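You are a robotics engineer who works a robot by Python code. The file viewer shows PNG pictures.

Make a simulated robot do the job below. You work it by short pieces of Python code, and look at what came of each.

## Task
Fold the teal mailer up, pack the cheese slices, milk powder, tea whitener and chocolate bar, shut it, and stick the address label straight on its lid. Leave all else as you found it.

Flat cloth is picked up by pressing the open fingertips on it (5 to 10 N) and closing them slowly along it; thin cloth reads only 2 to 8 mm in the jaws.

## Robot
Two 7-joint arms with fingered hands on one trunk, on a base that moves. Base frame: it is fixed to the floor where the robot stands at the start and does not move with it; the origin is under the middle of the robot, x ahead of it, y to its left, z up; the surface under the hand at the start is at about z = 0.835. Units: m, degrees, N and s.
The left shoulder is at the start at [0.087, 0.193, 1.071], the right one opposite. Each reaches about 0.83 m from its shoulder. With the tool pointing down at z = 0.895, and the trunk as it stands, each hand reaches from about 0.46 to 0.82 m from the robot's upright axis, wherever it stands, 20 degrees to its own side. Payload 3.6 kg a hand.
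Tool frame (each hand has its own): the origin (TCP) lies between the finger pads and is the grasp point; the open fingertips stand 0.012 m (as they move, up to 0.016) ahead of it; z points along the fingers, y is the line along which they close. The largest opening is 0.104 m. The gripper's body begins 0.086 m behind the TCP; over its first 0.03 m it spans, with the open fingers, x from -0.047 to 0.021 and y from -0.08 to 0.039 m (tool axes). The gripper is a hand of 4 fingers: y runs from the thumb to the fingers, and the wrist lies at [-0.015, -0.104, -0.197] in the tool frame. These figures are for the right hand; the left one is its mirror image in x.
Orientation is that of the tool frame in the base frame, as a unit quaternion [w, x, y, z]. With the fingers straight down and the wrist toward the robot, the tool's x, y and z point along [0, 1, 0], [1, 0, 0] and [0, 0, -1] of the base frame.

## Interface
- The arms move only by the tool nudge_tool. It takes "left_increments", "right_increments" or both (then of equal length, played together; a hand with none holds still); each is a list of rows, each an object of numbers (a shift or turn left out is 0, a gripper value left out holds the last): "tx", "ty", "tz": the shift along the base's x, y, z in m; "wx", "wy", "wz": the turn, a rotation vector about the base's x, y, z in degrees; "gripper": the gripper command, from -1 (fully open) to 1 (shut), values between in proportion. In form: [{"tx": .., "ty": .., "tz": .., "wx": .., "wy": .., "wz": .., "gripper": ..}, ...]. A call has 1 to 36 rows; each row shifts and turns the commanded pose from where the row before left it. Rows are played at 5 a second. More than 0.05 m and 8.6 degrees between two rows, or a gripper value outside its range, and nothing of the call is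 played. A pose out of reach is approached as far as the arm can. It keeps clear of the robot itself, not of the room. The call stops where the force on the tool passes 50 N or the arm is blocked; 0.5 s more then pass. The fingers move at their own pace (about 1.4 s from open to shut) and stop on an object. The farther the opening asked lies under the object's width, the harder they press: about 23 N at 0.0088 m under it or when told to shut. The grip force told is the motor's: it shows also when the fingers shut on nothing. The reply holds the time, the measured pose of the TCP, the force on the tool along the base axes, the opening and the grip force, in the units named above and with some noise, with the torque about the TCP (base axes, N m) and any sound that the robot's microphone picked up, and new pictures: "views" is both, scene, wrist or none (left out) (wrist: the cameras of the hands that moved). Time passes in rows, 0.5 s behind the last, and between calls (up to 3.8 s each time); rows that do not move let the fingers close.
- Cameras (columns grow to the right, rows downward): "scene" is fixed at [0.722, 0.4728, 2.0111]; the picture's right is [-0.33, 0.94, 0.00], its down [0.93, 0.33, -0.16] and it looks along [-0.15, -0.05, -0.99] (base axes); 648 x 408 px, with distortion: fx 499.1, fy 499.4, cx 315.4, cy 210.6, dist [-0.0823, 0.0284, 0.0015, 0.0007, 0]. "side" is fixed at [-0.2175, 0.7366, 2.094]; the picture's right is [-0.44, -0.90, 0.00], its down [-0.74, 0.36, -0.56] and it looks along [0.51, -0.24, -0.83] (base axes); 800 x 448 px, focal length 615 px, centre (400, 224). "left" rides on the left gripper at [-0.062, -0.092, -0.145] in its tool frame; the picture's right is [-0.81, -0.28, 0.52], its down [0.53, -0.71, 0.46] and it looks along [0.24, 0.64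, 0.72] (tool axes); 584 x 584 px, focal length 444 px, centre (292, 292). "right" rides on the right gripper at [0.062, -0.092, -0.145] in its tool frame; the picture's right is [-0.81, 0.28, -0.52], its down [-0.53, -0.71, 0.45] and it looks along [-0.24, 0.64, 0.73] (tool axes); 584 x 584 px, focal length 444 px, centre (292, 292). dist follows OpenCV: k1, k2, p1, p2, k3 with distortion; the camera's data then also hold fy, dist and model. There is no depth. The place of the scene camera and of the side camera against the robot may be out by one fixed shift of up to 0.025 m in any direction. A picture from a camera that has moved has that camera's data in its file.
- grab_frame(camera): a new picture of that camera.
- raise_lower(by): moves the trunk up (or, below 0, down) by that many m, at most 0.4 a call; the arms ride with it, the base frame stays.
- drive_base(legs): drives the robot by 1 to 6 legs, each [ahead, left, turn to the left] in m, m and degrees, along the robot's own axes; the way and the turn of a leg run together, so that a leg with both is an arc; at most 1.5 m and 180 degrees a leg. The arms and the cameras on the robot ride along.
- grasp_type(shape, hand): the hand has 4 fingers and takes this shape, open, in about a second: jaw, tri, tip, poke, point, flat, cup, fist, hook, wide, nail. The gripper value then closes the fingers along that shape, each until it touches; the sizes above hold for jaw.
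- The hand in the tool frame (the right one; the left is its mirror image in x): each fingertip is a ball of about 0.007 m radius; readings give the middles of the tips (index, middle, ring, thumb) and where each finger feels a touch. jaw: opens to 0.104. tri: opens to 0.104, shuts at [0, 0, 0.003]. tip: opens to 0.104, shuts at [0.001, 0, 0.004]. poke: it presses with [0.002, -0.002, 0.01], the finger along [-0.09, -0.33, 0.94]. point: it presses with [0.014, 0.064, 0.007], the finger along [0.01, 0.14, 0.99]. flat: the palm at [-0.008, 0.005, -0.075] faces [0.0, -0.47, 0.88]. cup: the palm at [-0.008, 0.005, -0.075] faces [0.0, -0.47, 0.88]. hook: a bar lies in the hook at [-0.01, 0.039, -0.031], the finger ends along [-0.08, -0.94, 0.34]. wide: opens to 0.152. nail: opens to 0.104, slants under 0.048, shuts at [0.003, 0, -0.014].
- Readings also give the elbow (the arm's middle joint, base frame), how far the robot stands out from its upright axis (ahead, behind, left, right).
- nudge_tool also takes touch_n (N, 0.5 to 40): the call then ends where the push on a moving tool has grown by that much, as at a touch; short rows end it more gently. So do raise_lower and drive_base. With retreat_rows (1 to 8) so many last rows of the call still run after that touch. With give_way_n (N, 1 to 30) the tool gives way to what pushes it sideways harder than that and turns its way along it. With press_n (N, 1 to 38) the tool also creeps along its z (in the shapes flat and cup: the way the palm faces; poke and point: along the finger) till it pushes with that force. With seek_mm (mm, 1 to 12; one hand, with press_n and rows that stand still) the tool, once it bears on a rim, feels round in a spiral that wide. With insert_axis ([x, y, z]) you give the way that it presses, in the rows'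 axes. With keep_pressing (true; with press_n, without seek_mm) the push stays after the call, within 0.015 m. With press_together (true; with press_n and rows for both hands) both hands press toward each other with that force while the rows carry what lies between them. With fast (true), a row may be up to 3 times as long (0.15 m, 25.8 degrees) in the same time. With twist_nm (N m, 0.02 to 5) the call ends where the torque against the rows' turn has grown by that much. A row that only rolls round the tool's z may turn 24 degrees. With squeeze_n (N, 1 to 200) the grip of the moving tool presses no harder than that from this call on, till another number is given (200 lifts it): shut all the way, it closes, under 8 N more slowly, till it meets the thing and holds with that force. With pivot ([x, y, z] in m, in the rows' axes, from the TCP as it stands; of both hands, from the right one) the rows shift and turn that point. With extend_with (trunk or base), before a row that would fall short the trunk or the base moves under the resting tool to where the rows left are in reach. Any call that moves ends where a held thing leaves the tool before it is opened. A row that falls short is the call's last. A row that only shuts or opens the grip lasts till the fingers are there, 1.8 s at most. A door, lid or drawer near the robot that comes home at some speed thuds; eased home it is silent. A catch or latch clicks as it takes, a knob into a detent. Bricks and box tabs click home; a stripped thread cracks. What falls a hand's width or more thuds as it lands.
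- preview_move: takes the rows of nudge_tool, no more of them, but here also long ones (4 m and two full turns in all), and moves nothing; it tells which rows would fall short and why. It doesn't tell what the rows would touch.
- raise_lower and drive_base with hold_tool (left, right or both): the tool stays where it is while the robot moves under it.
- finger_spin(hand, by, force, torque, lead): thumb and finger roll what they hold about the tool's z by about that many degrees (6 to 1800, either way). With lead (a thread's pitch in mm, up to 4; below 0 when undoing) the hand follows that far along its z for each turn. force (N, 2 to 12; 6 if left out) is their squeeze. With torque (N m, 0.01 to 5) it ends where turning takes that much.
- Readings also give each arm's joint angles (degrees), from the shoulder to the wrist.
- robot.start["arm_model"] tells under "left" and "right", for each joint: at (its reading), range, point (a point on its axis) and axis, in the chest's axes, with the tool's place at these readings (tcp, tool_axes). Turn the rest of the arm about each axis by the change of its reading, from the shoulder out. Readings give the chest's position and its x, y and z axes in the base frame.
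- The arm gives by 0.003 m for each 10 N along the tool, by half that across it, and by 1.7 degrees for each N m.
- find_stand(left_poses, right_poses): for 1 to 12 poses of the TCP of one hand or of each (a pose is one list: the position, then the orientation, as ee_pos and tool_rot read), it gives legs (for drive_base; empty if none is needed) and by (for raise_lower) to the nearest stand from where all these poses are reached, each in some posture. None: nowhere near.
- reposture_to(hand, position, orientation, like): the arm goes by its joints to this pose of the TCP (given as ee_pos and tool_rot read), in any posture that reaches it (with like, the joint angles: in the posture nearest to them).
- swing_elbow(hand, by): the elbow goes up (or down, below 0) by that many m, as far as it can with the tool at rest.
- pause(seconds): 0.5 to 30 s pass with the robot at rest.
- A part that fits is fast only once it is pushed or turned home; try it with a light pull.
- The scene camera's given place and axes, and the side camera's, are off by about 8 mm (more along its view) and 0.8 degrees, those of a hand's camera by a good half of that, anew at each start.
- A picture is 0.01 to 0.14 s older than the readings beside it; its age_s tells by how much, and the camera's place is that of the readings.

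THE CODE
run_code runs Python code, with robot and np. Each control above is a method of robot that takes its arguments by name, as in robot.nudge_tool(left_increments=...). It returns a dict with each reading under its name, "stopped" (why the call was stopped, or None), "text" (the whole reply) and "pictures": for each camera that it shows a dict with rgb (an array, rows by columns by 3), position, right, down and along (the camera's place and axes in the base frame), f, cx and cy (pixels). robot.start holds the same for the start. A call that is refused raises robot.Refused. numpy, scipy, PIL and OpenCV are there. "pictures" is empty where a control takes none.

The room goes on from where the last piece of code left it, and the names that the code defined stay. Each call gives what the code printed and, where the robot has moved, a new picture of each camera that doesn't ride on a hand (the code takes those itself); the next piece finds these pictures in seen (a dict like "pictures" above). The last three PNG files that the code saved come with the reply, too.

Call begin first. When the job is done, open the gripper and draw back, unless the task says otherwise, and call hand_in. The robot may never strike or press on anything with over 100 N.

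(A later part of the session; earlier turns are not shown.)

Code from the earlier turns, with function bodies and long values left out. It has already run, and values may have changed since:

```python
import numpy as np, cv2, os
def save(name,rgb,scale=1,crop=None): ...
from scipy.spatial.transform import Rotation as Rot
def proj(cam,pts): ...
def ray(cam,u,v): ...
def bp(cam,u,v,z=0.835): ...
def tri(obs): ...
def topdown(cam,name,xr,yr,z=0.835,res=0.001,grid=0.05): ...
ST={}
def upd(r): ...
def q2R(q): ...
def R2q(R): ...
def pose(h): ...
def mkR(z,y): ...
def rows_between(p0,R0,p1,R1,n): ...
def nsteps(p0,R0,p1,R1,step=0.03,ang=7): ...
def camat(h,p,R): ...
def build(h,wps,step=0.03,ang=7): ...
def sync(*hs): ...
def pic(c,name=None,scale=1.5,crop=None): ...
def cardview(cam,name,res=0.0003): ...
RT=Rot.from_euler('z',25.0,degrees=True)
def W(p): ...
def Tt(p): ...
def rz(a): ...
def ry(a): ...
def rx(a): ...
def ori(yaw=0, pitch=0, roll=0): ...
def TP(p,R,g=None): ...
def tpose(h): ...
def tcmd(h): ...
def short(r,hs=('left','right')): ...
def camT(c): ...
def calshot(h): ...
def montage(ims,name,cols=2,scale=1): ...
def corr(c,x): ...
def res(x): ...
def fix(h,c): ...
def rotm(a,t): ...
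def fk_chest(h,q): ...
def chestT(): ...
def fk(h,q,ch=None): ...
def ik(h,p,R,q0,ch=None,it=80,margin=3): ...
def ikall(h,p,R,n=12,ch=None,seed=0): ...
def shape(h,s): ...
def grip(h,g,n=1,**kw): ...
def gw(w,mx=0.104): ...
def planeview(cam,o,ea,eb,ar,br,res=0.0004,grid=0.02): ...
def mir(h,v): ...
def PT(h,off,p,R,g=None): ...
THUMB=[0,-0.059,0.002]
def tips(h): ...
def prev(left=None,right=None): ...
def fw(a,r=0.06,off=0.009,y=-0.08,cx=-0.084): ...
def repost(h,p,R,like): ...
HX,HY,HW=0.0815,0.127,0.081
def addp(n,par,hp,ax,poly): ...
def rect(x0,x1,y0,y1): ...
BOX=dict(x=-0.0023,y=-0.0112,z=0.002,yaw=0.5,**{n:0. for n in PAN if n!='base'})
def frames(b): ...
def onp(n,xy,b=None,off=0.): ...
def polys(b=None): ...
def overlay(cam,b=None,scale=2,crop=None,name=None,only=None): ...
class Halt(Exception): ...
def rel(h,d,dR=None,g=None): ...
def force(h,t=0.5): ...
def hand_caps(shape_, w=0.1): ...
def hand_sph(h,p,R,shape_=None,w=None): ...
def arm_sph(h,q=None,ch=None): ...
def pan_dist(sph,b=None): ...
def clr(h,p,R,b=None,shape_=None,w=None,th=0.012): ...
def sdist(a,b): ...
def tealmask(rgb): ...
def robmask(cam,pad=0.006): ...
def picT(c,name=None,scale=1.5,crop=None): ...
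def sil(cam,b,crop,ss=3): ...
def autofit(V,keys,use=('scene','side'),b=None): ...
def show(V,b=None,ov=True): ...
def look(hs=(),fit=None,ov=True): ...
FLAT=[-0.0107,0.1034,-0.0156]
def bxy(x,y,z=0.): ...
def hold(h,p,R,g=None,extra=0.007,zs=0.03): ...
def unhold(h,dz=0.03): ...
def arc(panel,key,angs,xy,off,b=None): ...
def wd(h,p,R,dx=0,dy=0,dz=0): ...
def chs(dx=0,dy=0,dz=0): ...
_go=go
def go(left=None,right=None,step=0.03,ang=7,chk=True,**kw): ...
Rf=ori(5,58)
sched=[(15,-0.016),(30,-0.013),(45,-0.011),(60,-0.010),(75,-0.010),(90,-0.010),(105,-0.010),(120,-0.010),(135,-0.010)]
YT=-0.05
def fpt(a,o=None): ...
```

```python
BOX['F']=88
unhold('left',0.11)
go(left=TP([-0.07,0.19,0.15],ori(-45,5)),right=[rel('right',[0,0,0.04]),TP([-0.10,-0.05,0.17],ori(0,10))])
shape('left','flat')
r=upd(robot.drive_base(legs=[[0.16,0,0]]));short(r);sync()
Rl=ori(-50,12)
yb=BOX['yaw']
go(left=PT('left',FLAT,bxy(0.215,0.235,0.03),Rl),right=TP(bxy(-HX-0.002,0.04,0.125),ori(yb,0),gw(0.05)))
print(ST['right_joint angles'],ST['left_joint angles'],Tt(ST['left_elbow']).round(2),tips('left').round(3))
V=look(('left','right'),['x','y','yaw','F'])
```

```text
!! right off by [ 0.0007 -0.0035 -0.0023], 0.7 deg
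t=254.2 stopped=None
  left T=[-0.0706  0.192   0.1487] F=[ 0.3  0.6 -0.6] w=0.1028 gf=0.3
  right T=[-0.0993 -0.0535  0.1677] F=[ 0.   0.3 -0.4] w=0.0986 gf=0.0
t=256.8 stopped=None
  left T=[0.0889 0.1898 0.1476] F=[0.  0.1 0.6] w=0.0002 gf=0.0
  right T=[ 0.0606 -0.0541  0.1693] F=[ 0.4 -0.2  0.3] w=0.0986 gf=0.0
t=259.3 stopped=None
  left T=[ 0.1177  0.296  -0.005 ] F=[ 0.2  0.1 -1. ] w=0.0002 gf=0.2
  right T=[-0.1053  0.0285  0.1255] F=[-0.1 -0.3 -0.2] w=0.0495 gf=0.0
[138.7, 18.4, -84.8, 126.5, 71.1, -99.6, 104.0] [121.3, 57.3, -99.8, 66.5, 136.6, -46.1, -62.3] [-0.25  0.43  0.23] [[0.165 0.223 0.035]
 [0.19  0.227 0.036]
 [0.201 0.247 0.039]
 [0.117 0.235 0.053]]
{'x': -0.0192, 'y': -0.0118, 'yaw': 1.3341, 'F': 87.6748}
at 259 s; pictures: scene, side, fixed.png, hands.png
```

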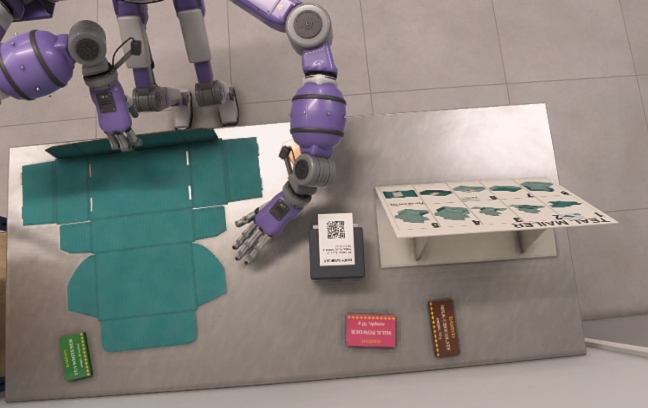

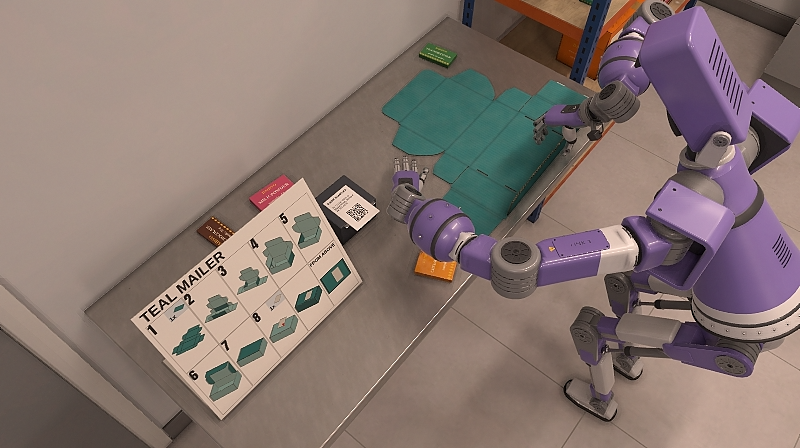

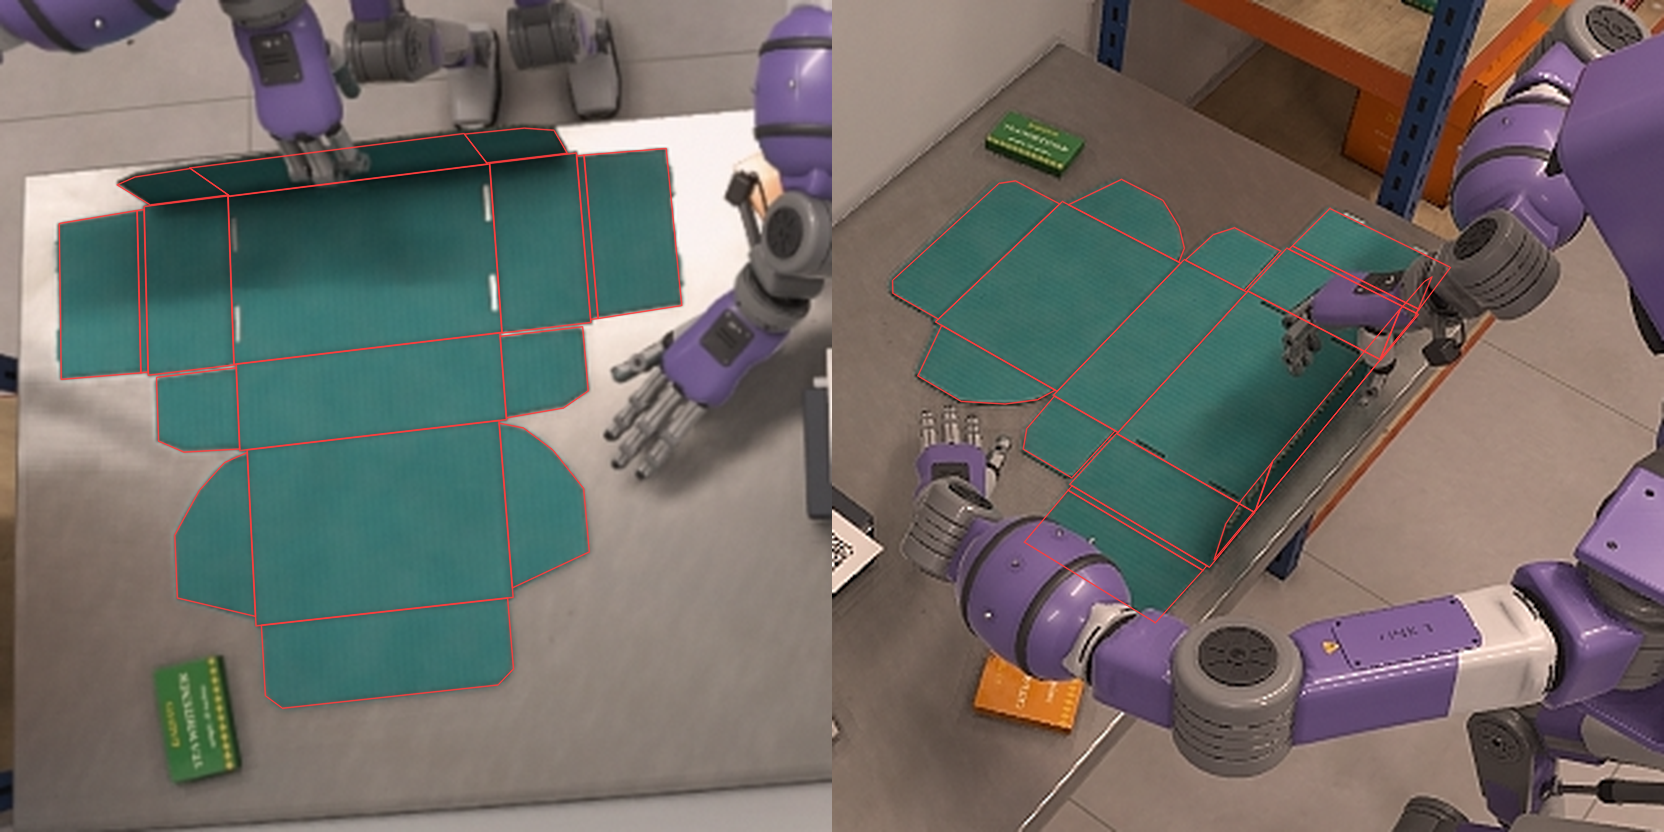

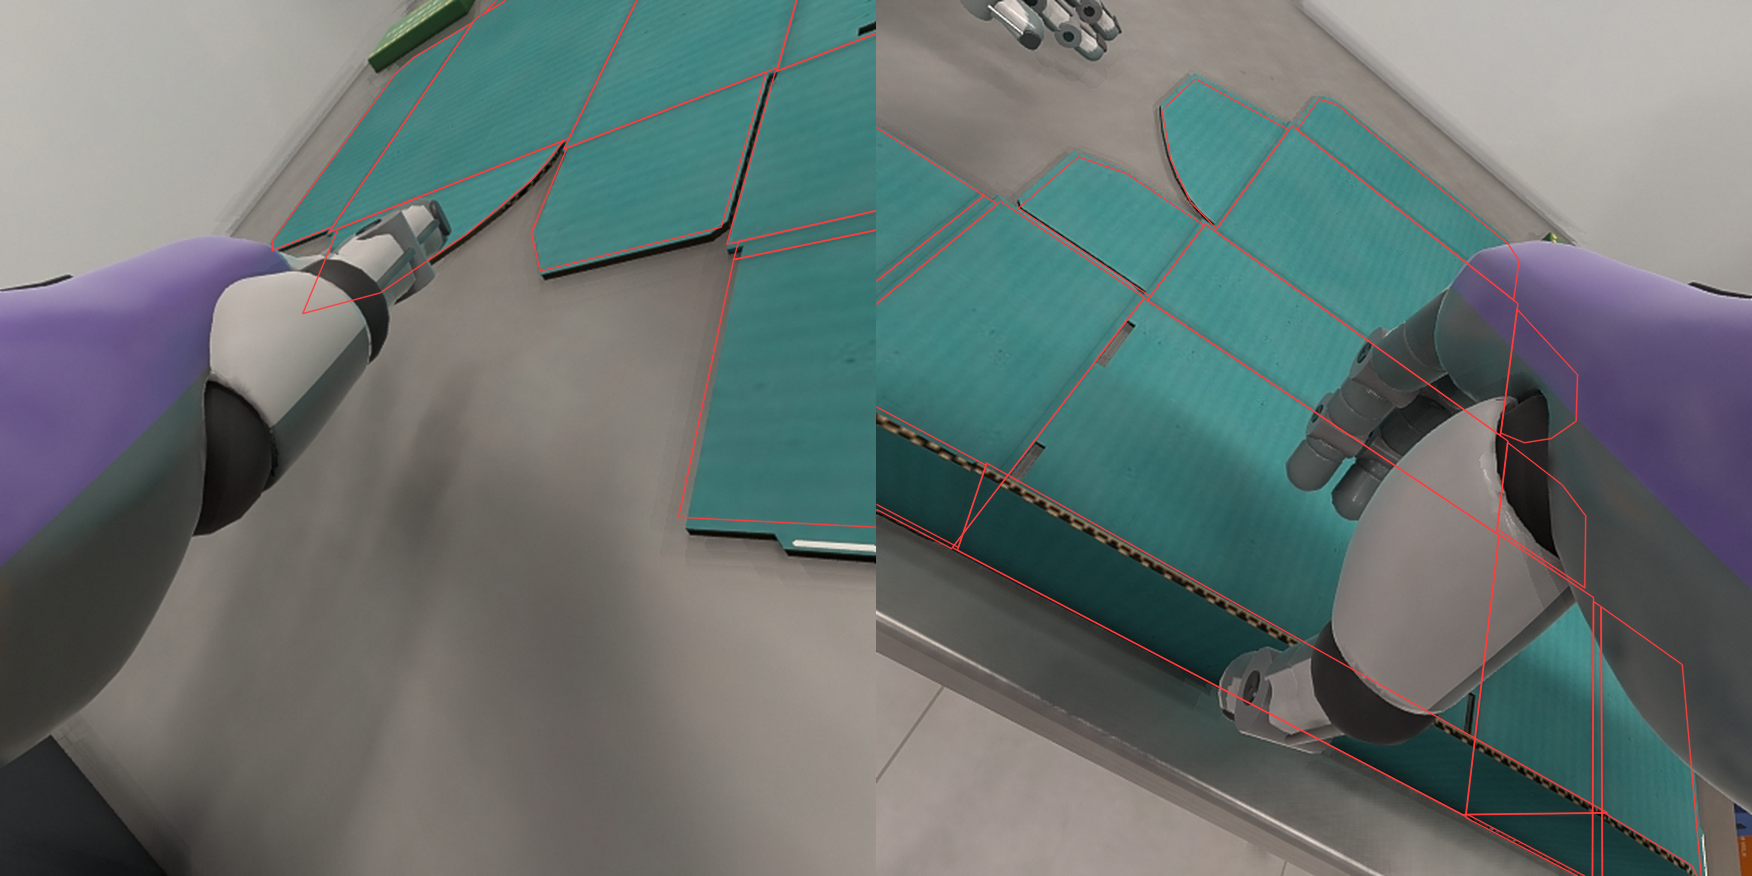

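```python
pg=bxy(-HX-0.003,0.04,0.06);Rg=ori(yb,0)
go(right=TP(pg,Rg),step=0.015)
r=grip('right',1,6,squeeze_n=12);short(r,['right'])
piv=bxy(0.3975,0,0.001);axY=rz(yb).apply([0,1,0])
def tiltpose(a):
    Q=Rot.from_rotvec(axY*np.radians(a));return piv+Q.apply(pg-piv),Q*Rg
def tiltbox(a):
    Q=Rot.from_rotvec(axY*np.radians(a));c=piv+Q.apply(bxy(0,0,0.002)-piv);return dict(BOX,x=c[0],y=c[1],z=c[2],pitch=a)
go(right=[TP(*tiltpose(a)) for a in(3,6,9,12,15)],step=0.01,still=3)
V={c:picT(c) for c in('scene','side','left','right')};show(V,tiltbox(15))
```

```text
t=260.7 stopped=None
  right T=[-0.1056  0.0281  0.0604] F=[ 0.1 -0.3  0.7] w=0.0495 gf=0.0
t=263.7 stopped=None
  right T=[-0.1057  0.028   0.0607] F=[0.  0.1 0.2] w=0.0000 gf=12.3
  # right_touch: [[0.006, 0.0004, 0.0036], [-0.0103, -0.0003, 0.0046], [-0.0276, -0.0004, 0.0021], [-0.0004, -0.0035, 0.0028]]
t=267.4 stopped=None
  right T=[-0.0744  0.0279  0.1838] F=[ 0.1  0.1 -0.6] w=0.0000 gf=12.0
  # right_touch: [[0.0062, 0.0006, 0.0045], [-0.0099, -0.0012, 0.0036], [-0.028, -0.0019, 0.0012], [-0.0004, -0.003, 0.0015]]
at 267 s; pictures: scene, side, fixed.png, hands.png
```

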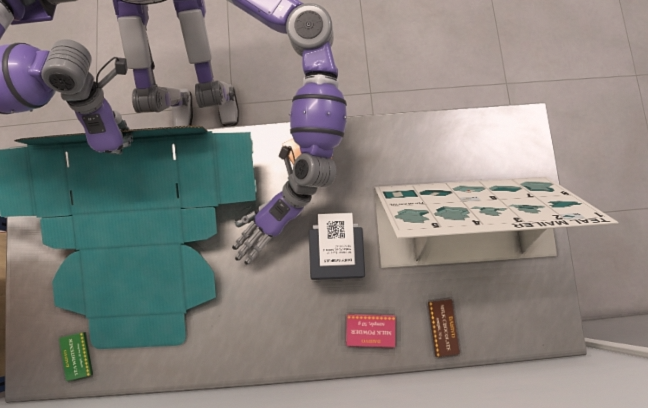

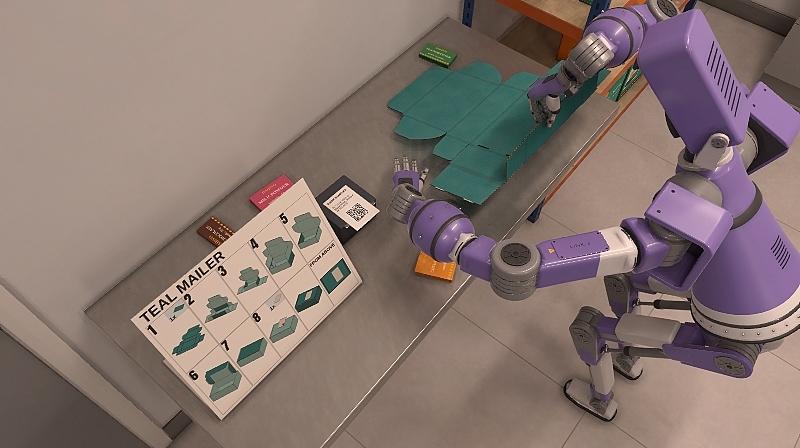

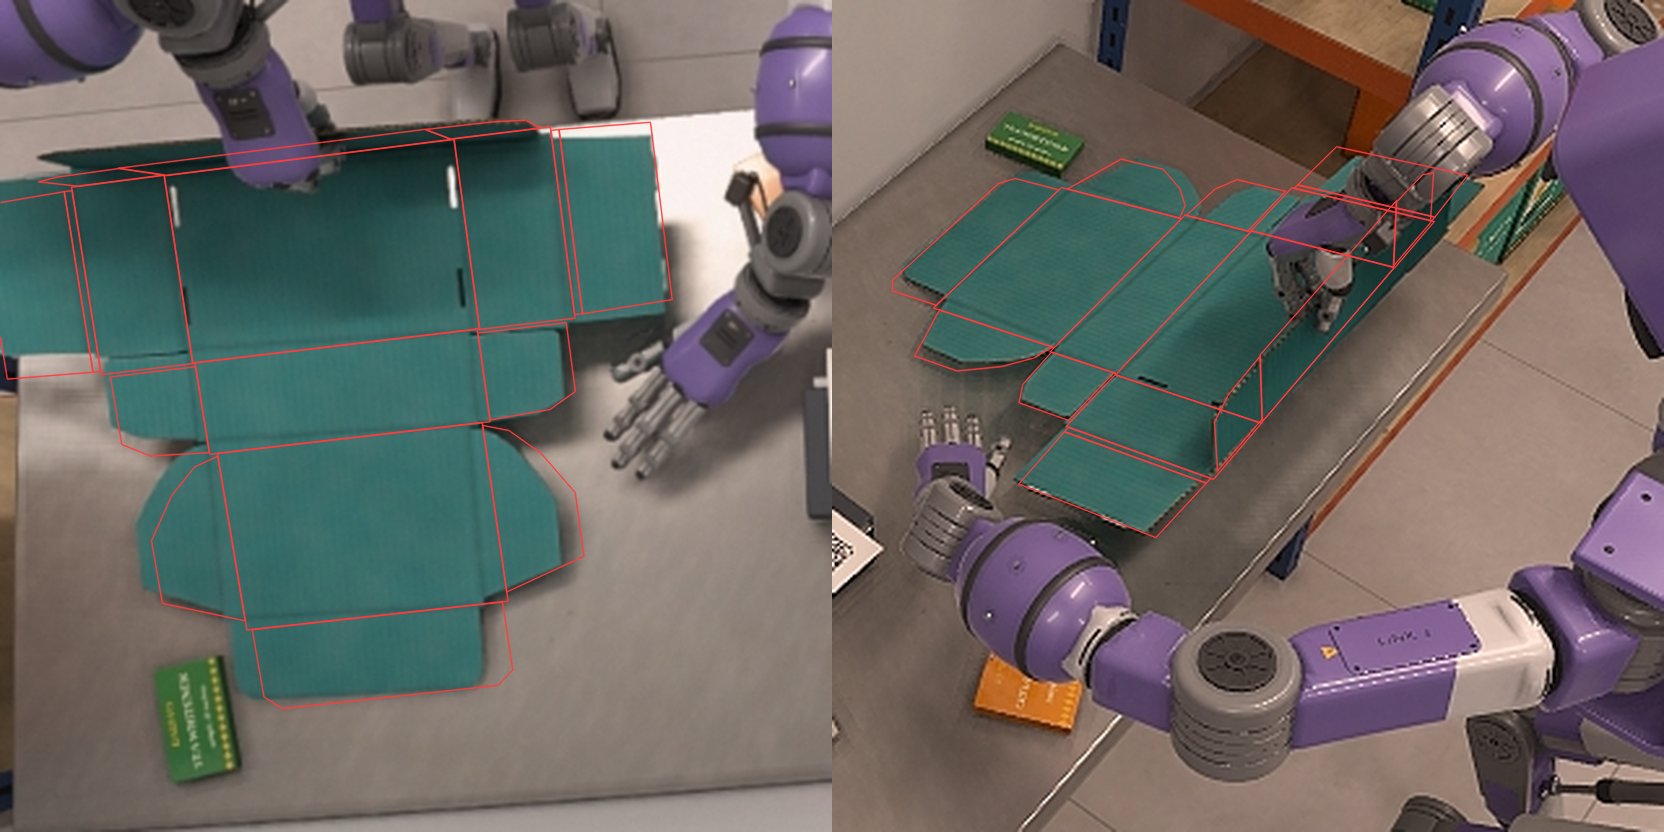

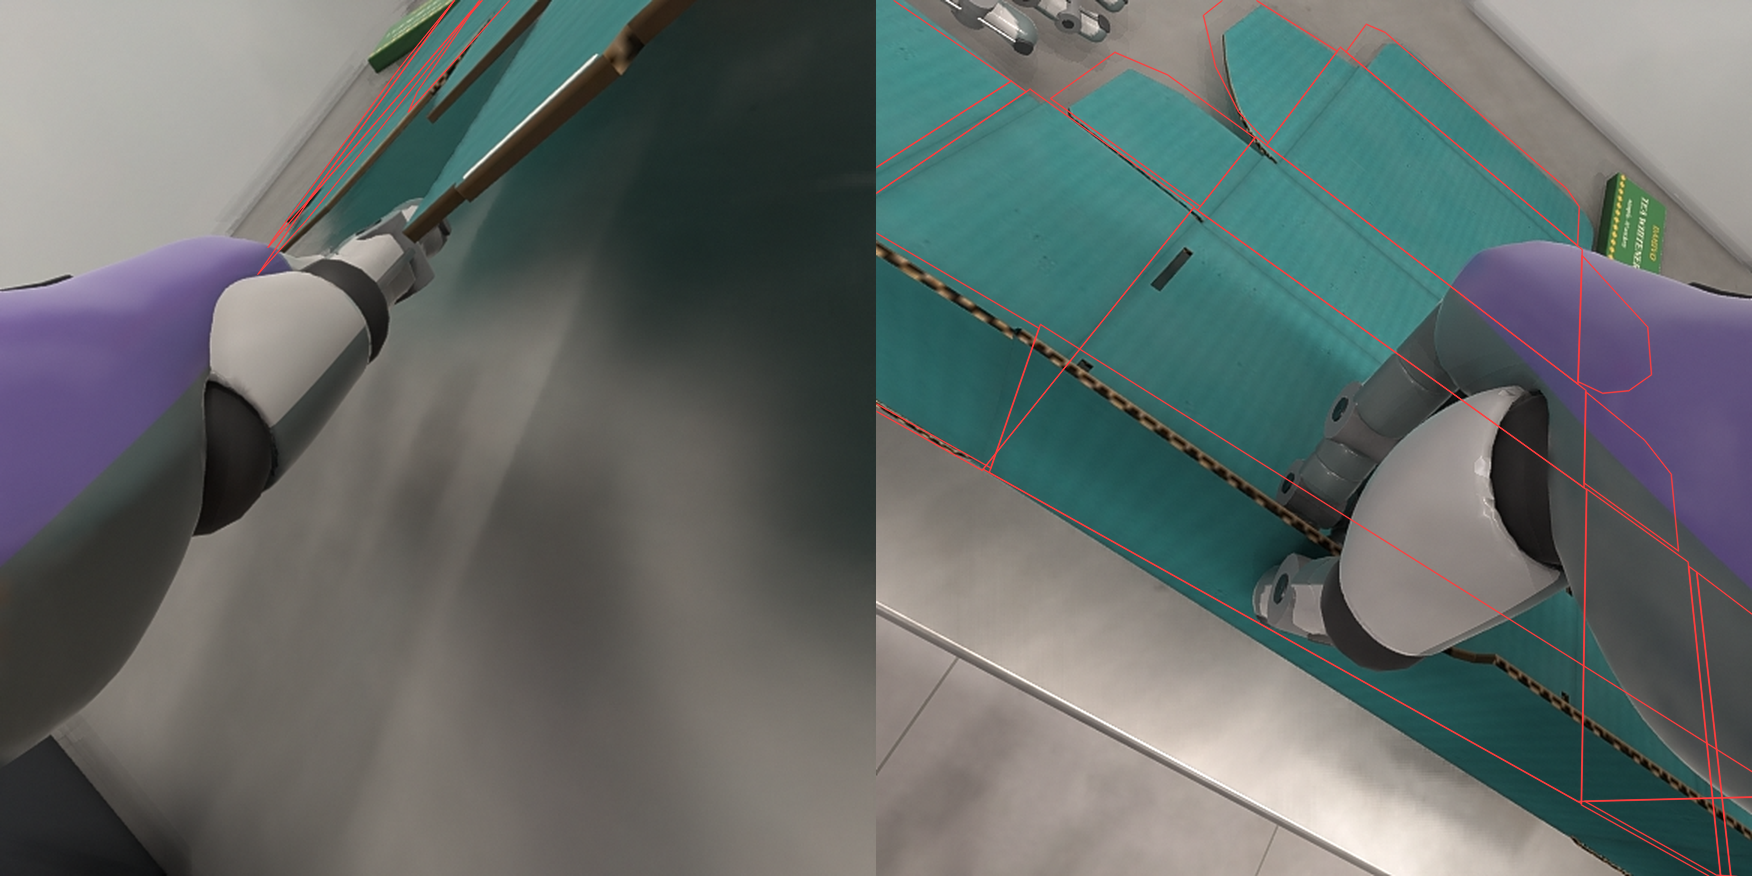

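```python
b=autofit(V,['x','y','z','yaw','pitch','roll','B','lid'],b=dict(tiltbox(15),yaw=-2.5,F=82))
show(V,b)
print(polys(b)['wL'].round(3))
FL=[-0.0107,0.1034,-0.0156]
def lpose(p,R): return np.array(p)-R.apply(mir('left',FL)),R
for p in([0.19,0.227,0.03],[0.21,0.2,0.012],[0.235,0.165,0.008],[0.245,0.135,0.008]):
    print(p,clr('left',*lpose(p,Rl),b,th=0.02))
```

```text
{'x': -0.0099, 'y': -0.0158, 'z': 0.1001, 'yaw': -1.9502, 'pitch': 17.3281, 'roll': -0.0275, 'B': 0.4973, 'lid': 4.4574}
[[0.152 0.097 0.052]
 [0.159 0.119 0.05 ]
 [0.183 0.143 0.045]
 [0.221 0.166 0.037]
 [0.276 0.165 0.025]
 [0.297 0.092 0.02 ]]
[0.19, 0.227, 0.03] {'iL': 3, 'table': 19}
[0.21, 0.2, 0.012] {'iL': 16, 'table': 1}
[0.235, 0.165, 0.008] {'eBL': 12, 'iL': -7, 'wL': 12, 'table': -3}
[0.245, 0.135, 0.008] {'eBL': -3, 'iL': -10, 'wL': -5, 'table': -3}
at 267 s; pictures: fixed.png, hands.png
```

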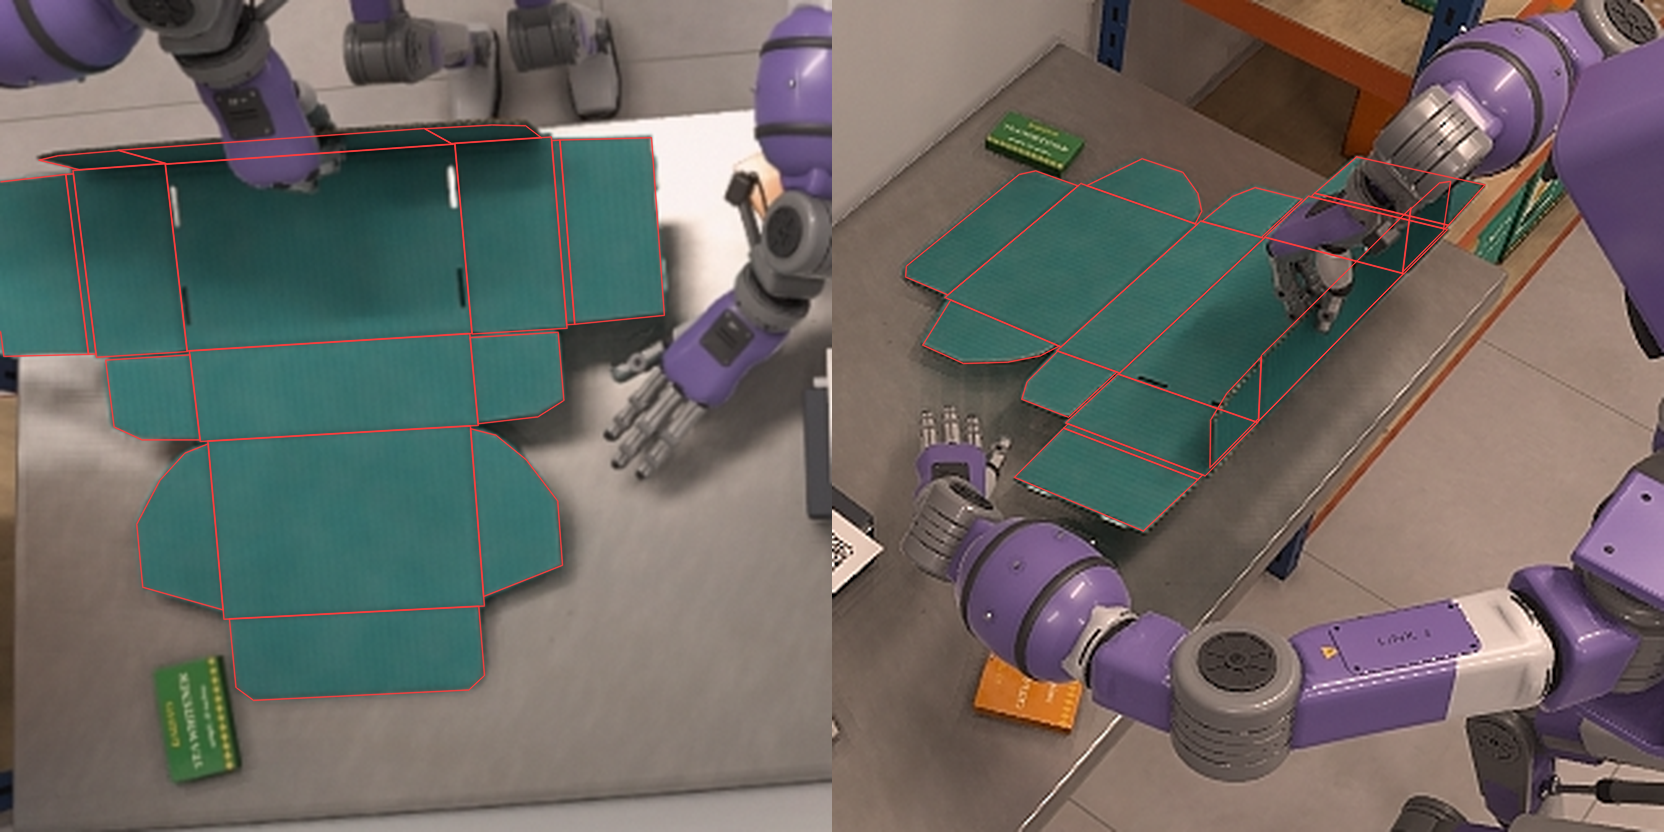

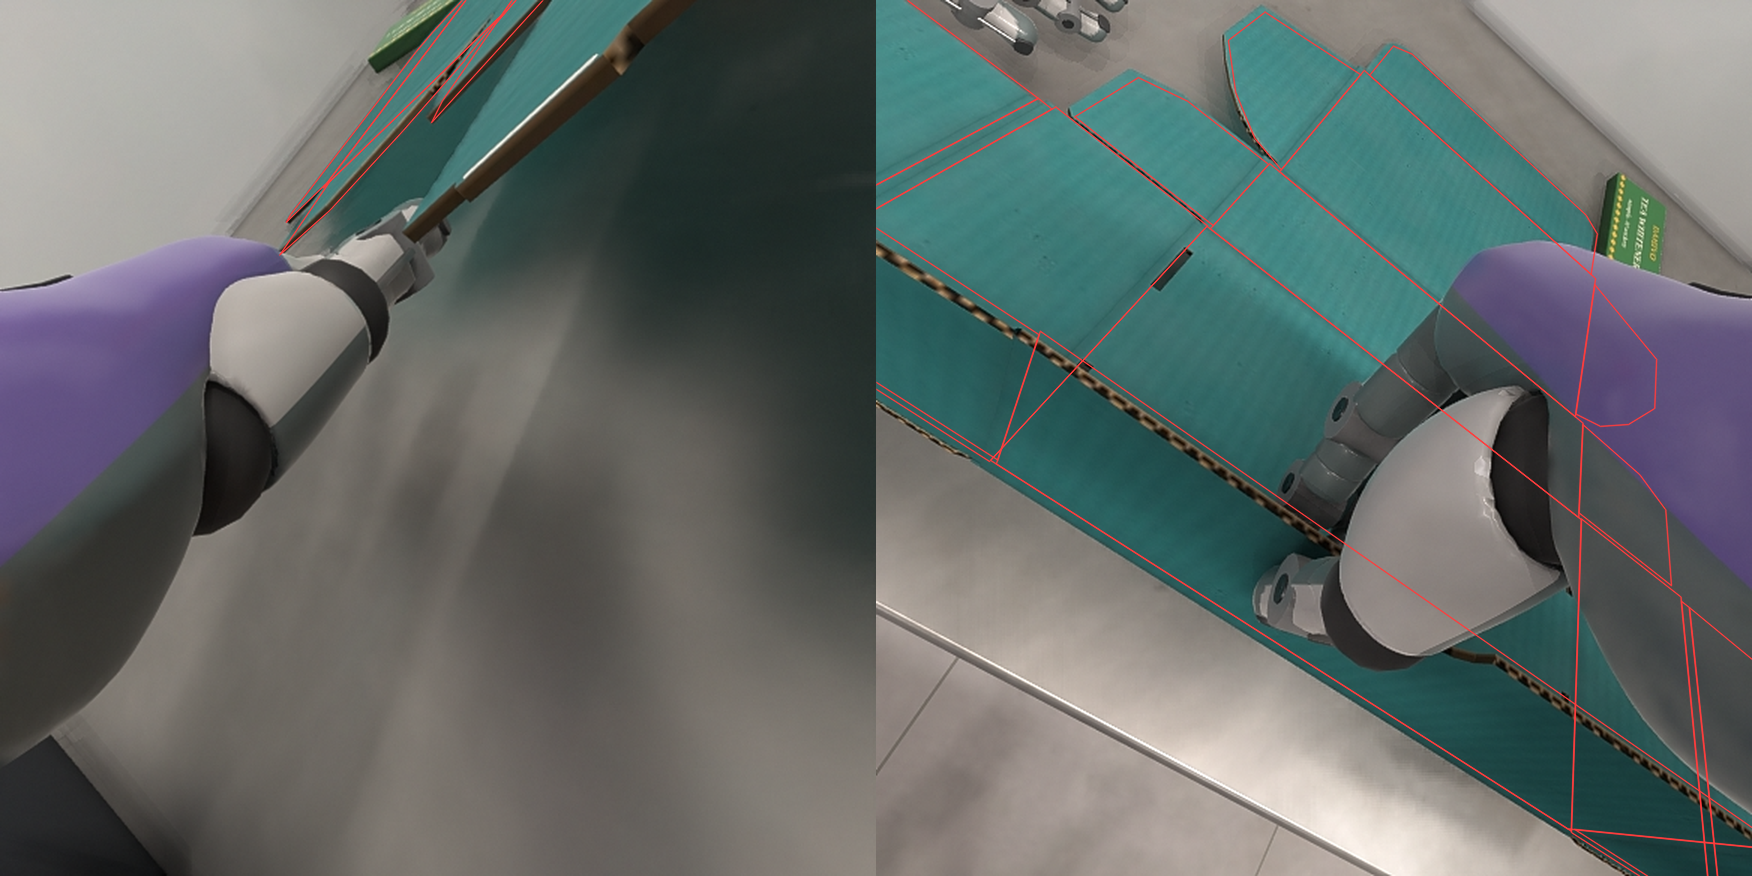

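```python
_hc=hand_caps
def hand_caps(shape_,w=0.1):
    C=_hc(shape_,w)
    if shape_=='flat':
        C=C[:6]
        for x0,t in((0.012,(0.0115,0.094,-0.024)),(-0.011,(-0.0107,0.103,-0.021)),(-0.034,(-0.033,0.093,-0.022))): C+=[((x0,0.037,-0.078),t,0.008)]
        C+=[((0.02,-0.012,-0.098),(0.035,0.02,-0.075),0.015),((0.035,0.02,-0.075),(0.0447,0.0541,-0.0464),0.009)]
    return C
print(ST['left_fingertips'])
for yaw,pt in((-50,2),(-58,2),(-58,6),(-62,4)):
    R=ori(yaw,pt)
    print(yaw,pt,[clr('left',*lpose(p,R),b,th=0.02) for p in([0.205,0.215,0.02],[0.225,0.18,0.007],[0.245,0.14,0.007])],wd('left',*lpose([0.245,0.14,0.007],R)))
```

```text
[[-0.0107, 0.093, -0.0209], [0.011, 0.106, -0.019], [0.0323, 0.0985, -0.0245], [-0.0403, 0.0572, -0.0472]]
-50 2 [{'table': 16}, {'eBL': 10, 'wL': 18, 'table': 3}, {'eBL': 1, 'wL': -9, 'table': 3}] (0.564, array([0.11, 0.31, 0.18]))
-58 2 [{'table': 16}, {'eBL': 18, 'wL': 18, 'table': 3}, {'eBL': 11, 'wL': -8, 'table': 3}] (0.591, array([0.14, 0.32, 0.18]))
-58 6 [{'table': 16}, {'wL': 19, 'table': 3}, {'eBL': 10, 'iL': 19, 'wL': -6, 'table': 3}] (0.589, array([0.13, 0.33, 0.17]))
-62 4 [{'table': 16}, {'wL': 19, 'table': 3}, {'eBL': 16, 'wL': -8, 'table': 3}] (0.605, array([0.15, 0.34, 0.17]))
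at 267 s; pictures: none, as the robot has not moved
```

```python
Rl=ori(-54,5)
go(left=[PT('left',FL,[0.19,0.235,0.035],Rl),PT('left',FL,[0.20,0.205,0.012],Rl),PT('left',FL,[0.213,0.18,0.006],Rl),PT('left',FL,[0.234,0.142,0.006],Rl)],step=0.008,still=3)
print(tips('left').round(3))
V={c:picT(c) for c in('scene','side','left','right')};show(V,b)
```

```text
t=271.7 stopped=None
  left T=[ 0.1656  0.2176 -0.0177] F=[0.3 0.2 0.2] w=0.0002 gf=0.0
  # right_touch: [[0.0071, 0.0006, 0.0039], [-0.009, -0.0007, 0.0047], [-0.0266, -0.0031, 0.0002], [0.0, -0.003, 0.0027]]
[[0.21  0.138 0.011]
 [0.236 0.14  0.011]
 [0.248 0.159 0.015]
 [0.164 0.151 0.034]]
at 272 s; pictures: scene, side, fixed.png, hands.png
```

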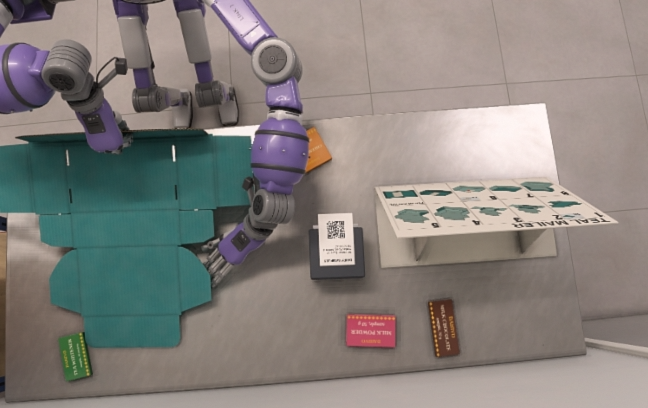

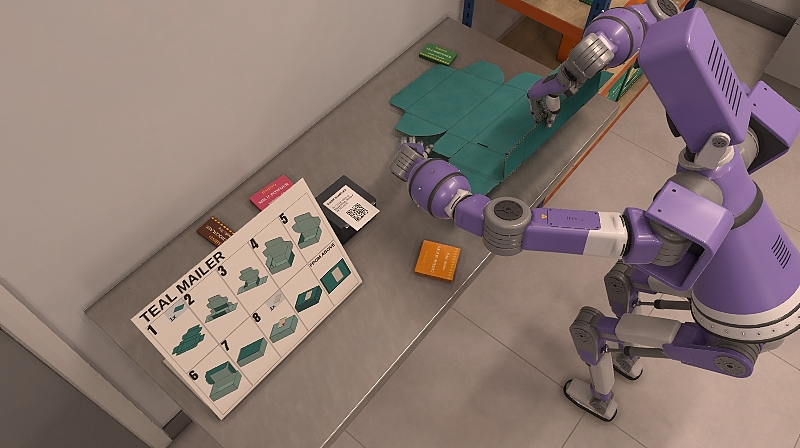

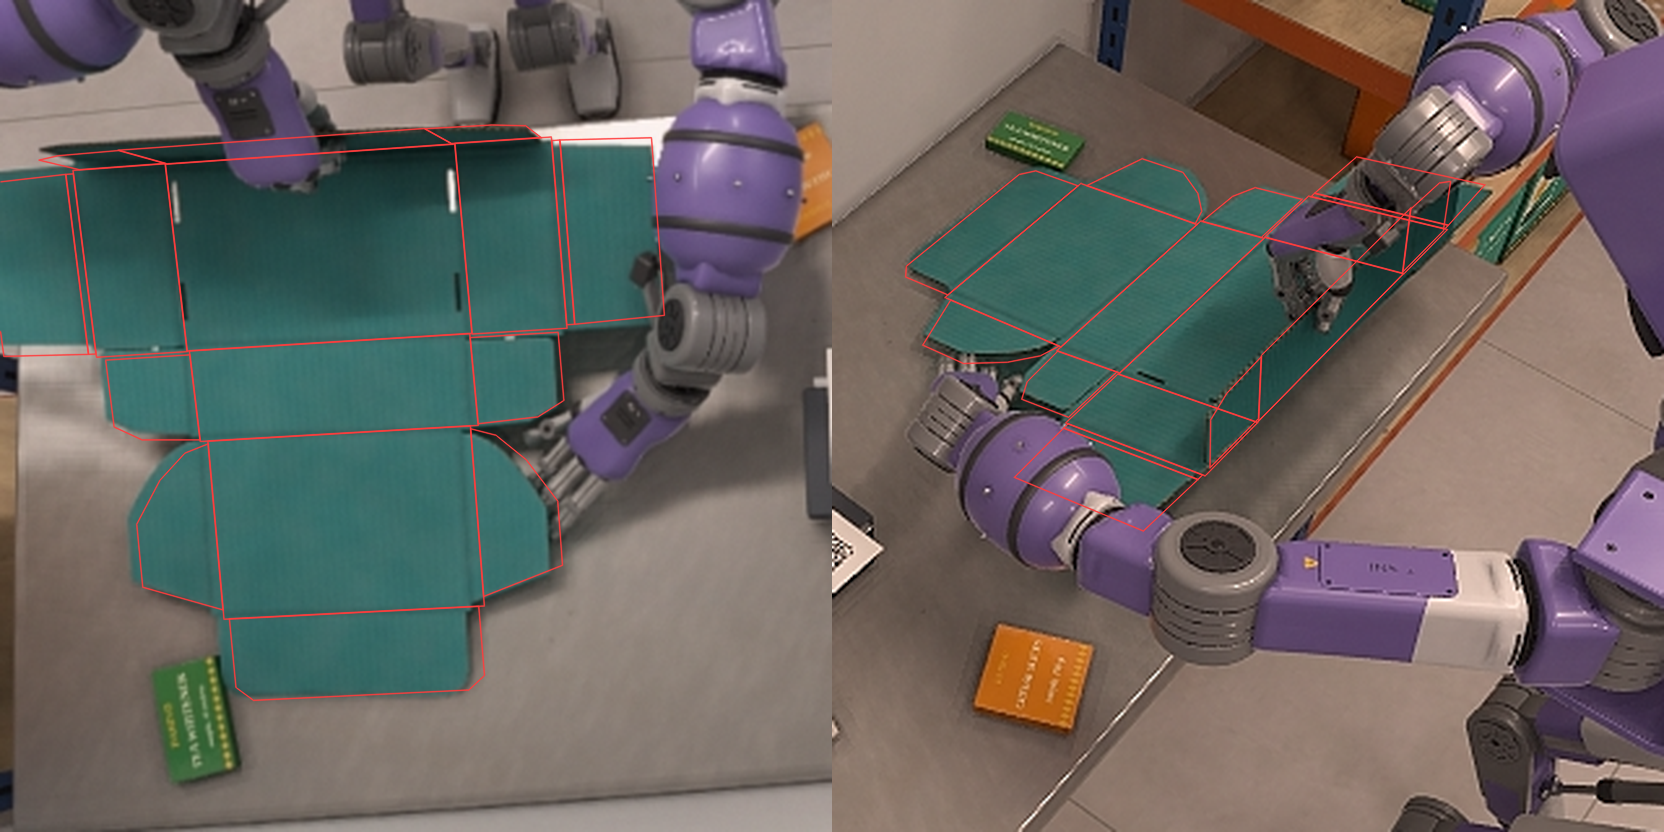

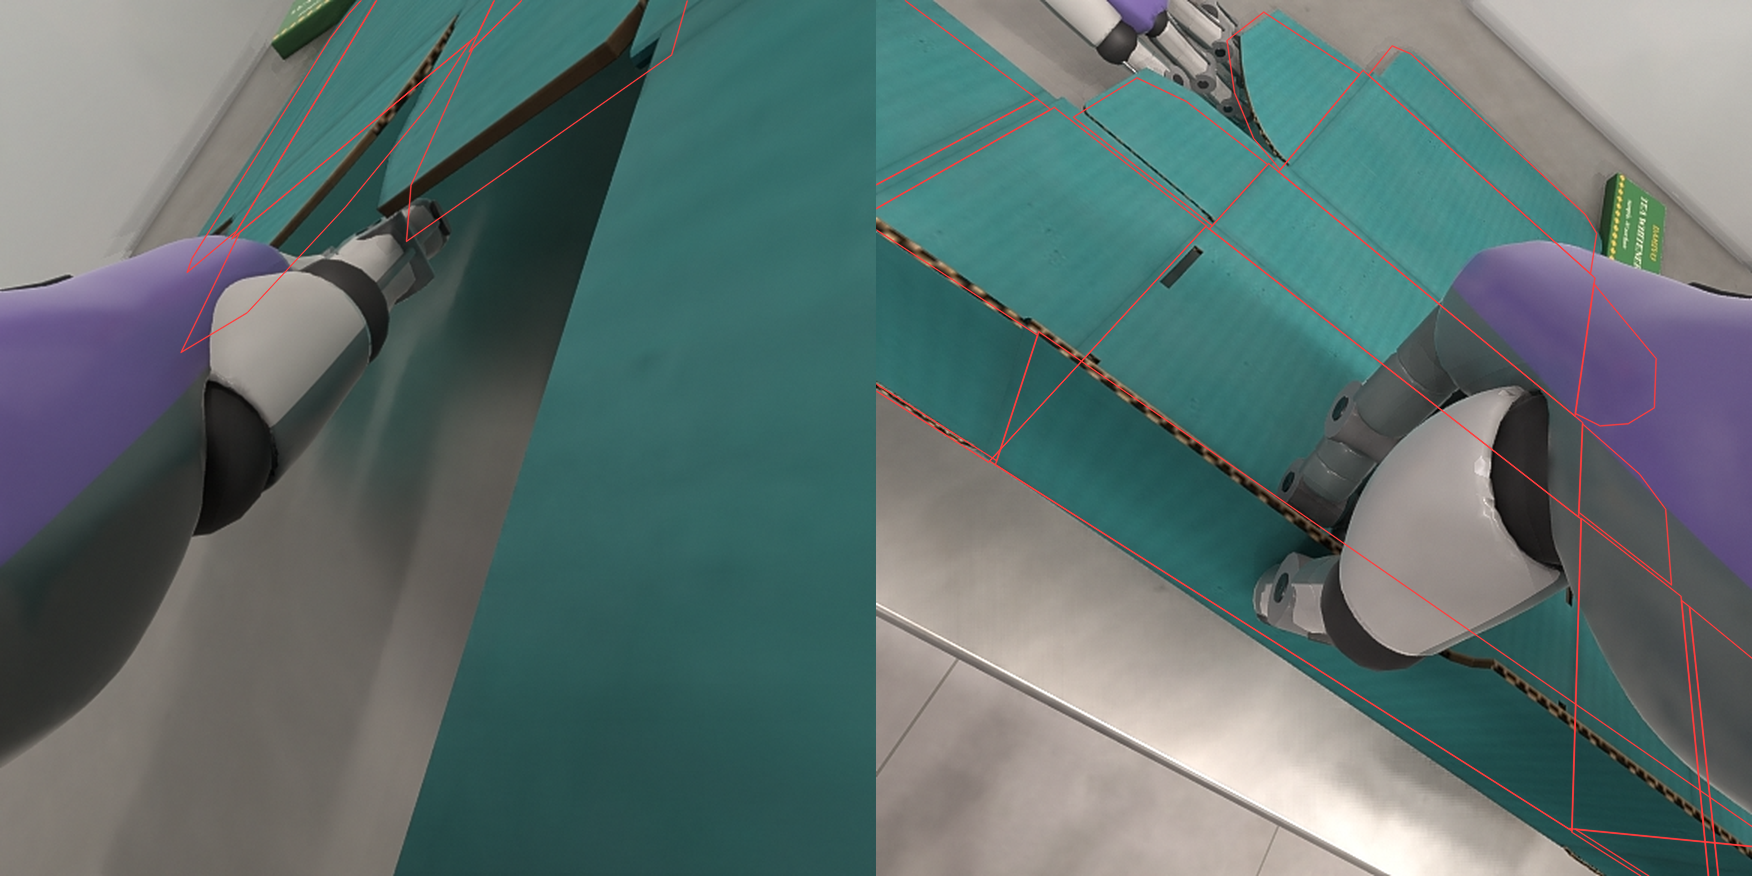

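```python
wps=[]
for a,dy in((12,1.5),(9,3),(6,3.5),(3,3.5),(0.2,3.5)):
    p,R=tiltpose(a);wps.append(TP(p,rz(dy)*R))
go(right=wps,step=0.008,still=3)
print(force('left'))
V={c:picT(c) for c in('scene','side','left','right')}
b=autofit(V,['x','y','z','yaw','pitch','roll','B','lid','wL'],b=dict(BOX,yaw=0,B=8,wL=5));show(V,b)
```

```text
t=276.2 stopped=None
  right T=[-0.1062  0.0266  0.0631] F=[ 0.1 -0.3  0.4] w=0.0000 gf=11.8
  # left_touch: [-, [0.0059, 0.1093, -0.0252], -, -]
  # right_touch: [[0.0078, 0.0013, 0.0049], [-0.0106, -0.0012, 0.0039], -, [-0.0002, -0.0031, 0.0022]]
[-0.0253571  -0.05437847 -0.62      ]
{'x': -0.0266, 'y': -0.0245, 'z': 0.0037, 'yaw': -7.2795, 'pitch': -2.4311, 'roll': -0.069, 'B': -3.0819, 'lid': 5.1369, 'wL': 5.9546}
at 277 s; pictures: scene, side, fixed.png, hands.png
```

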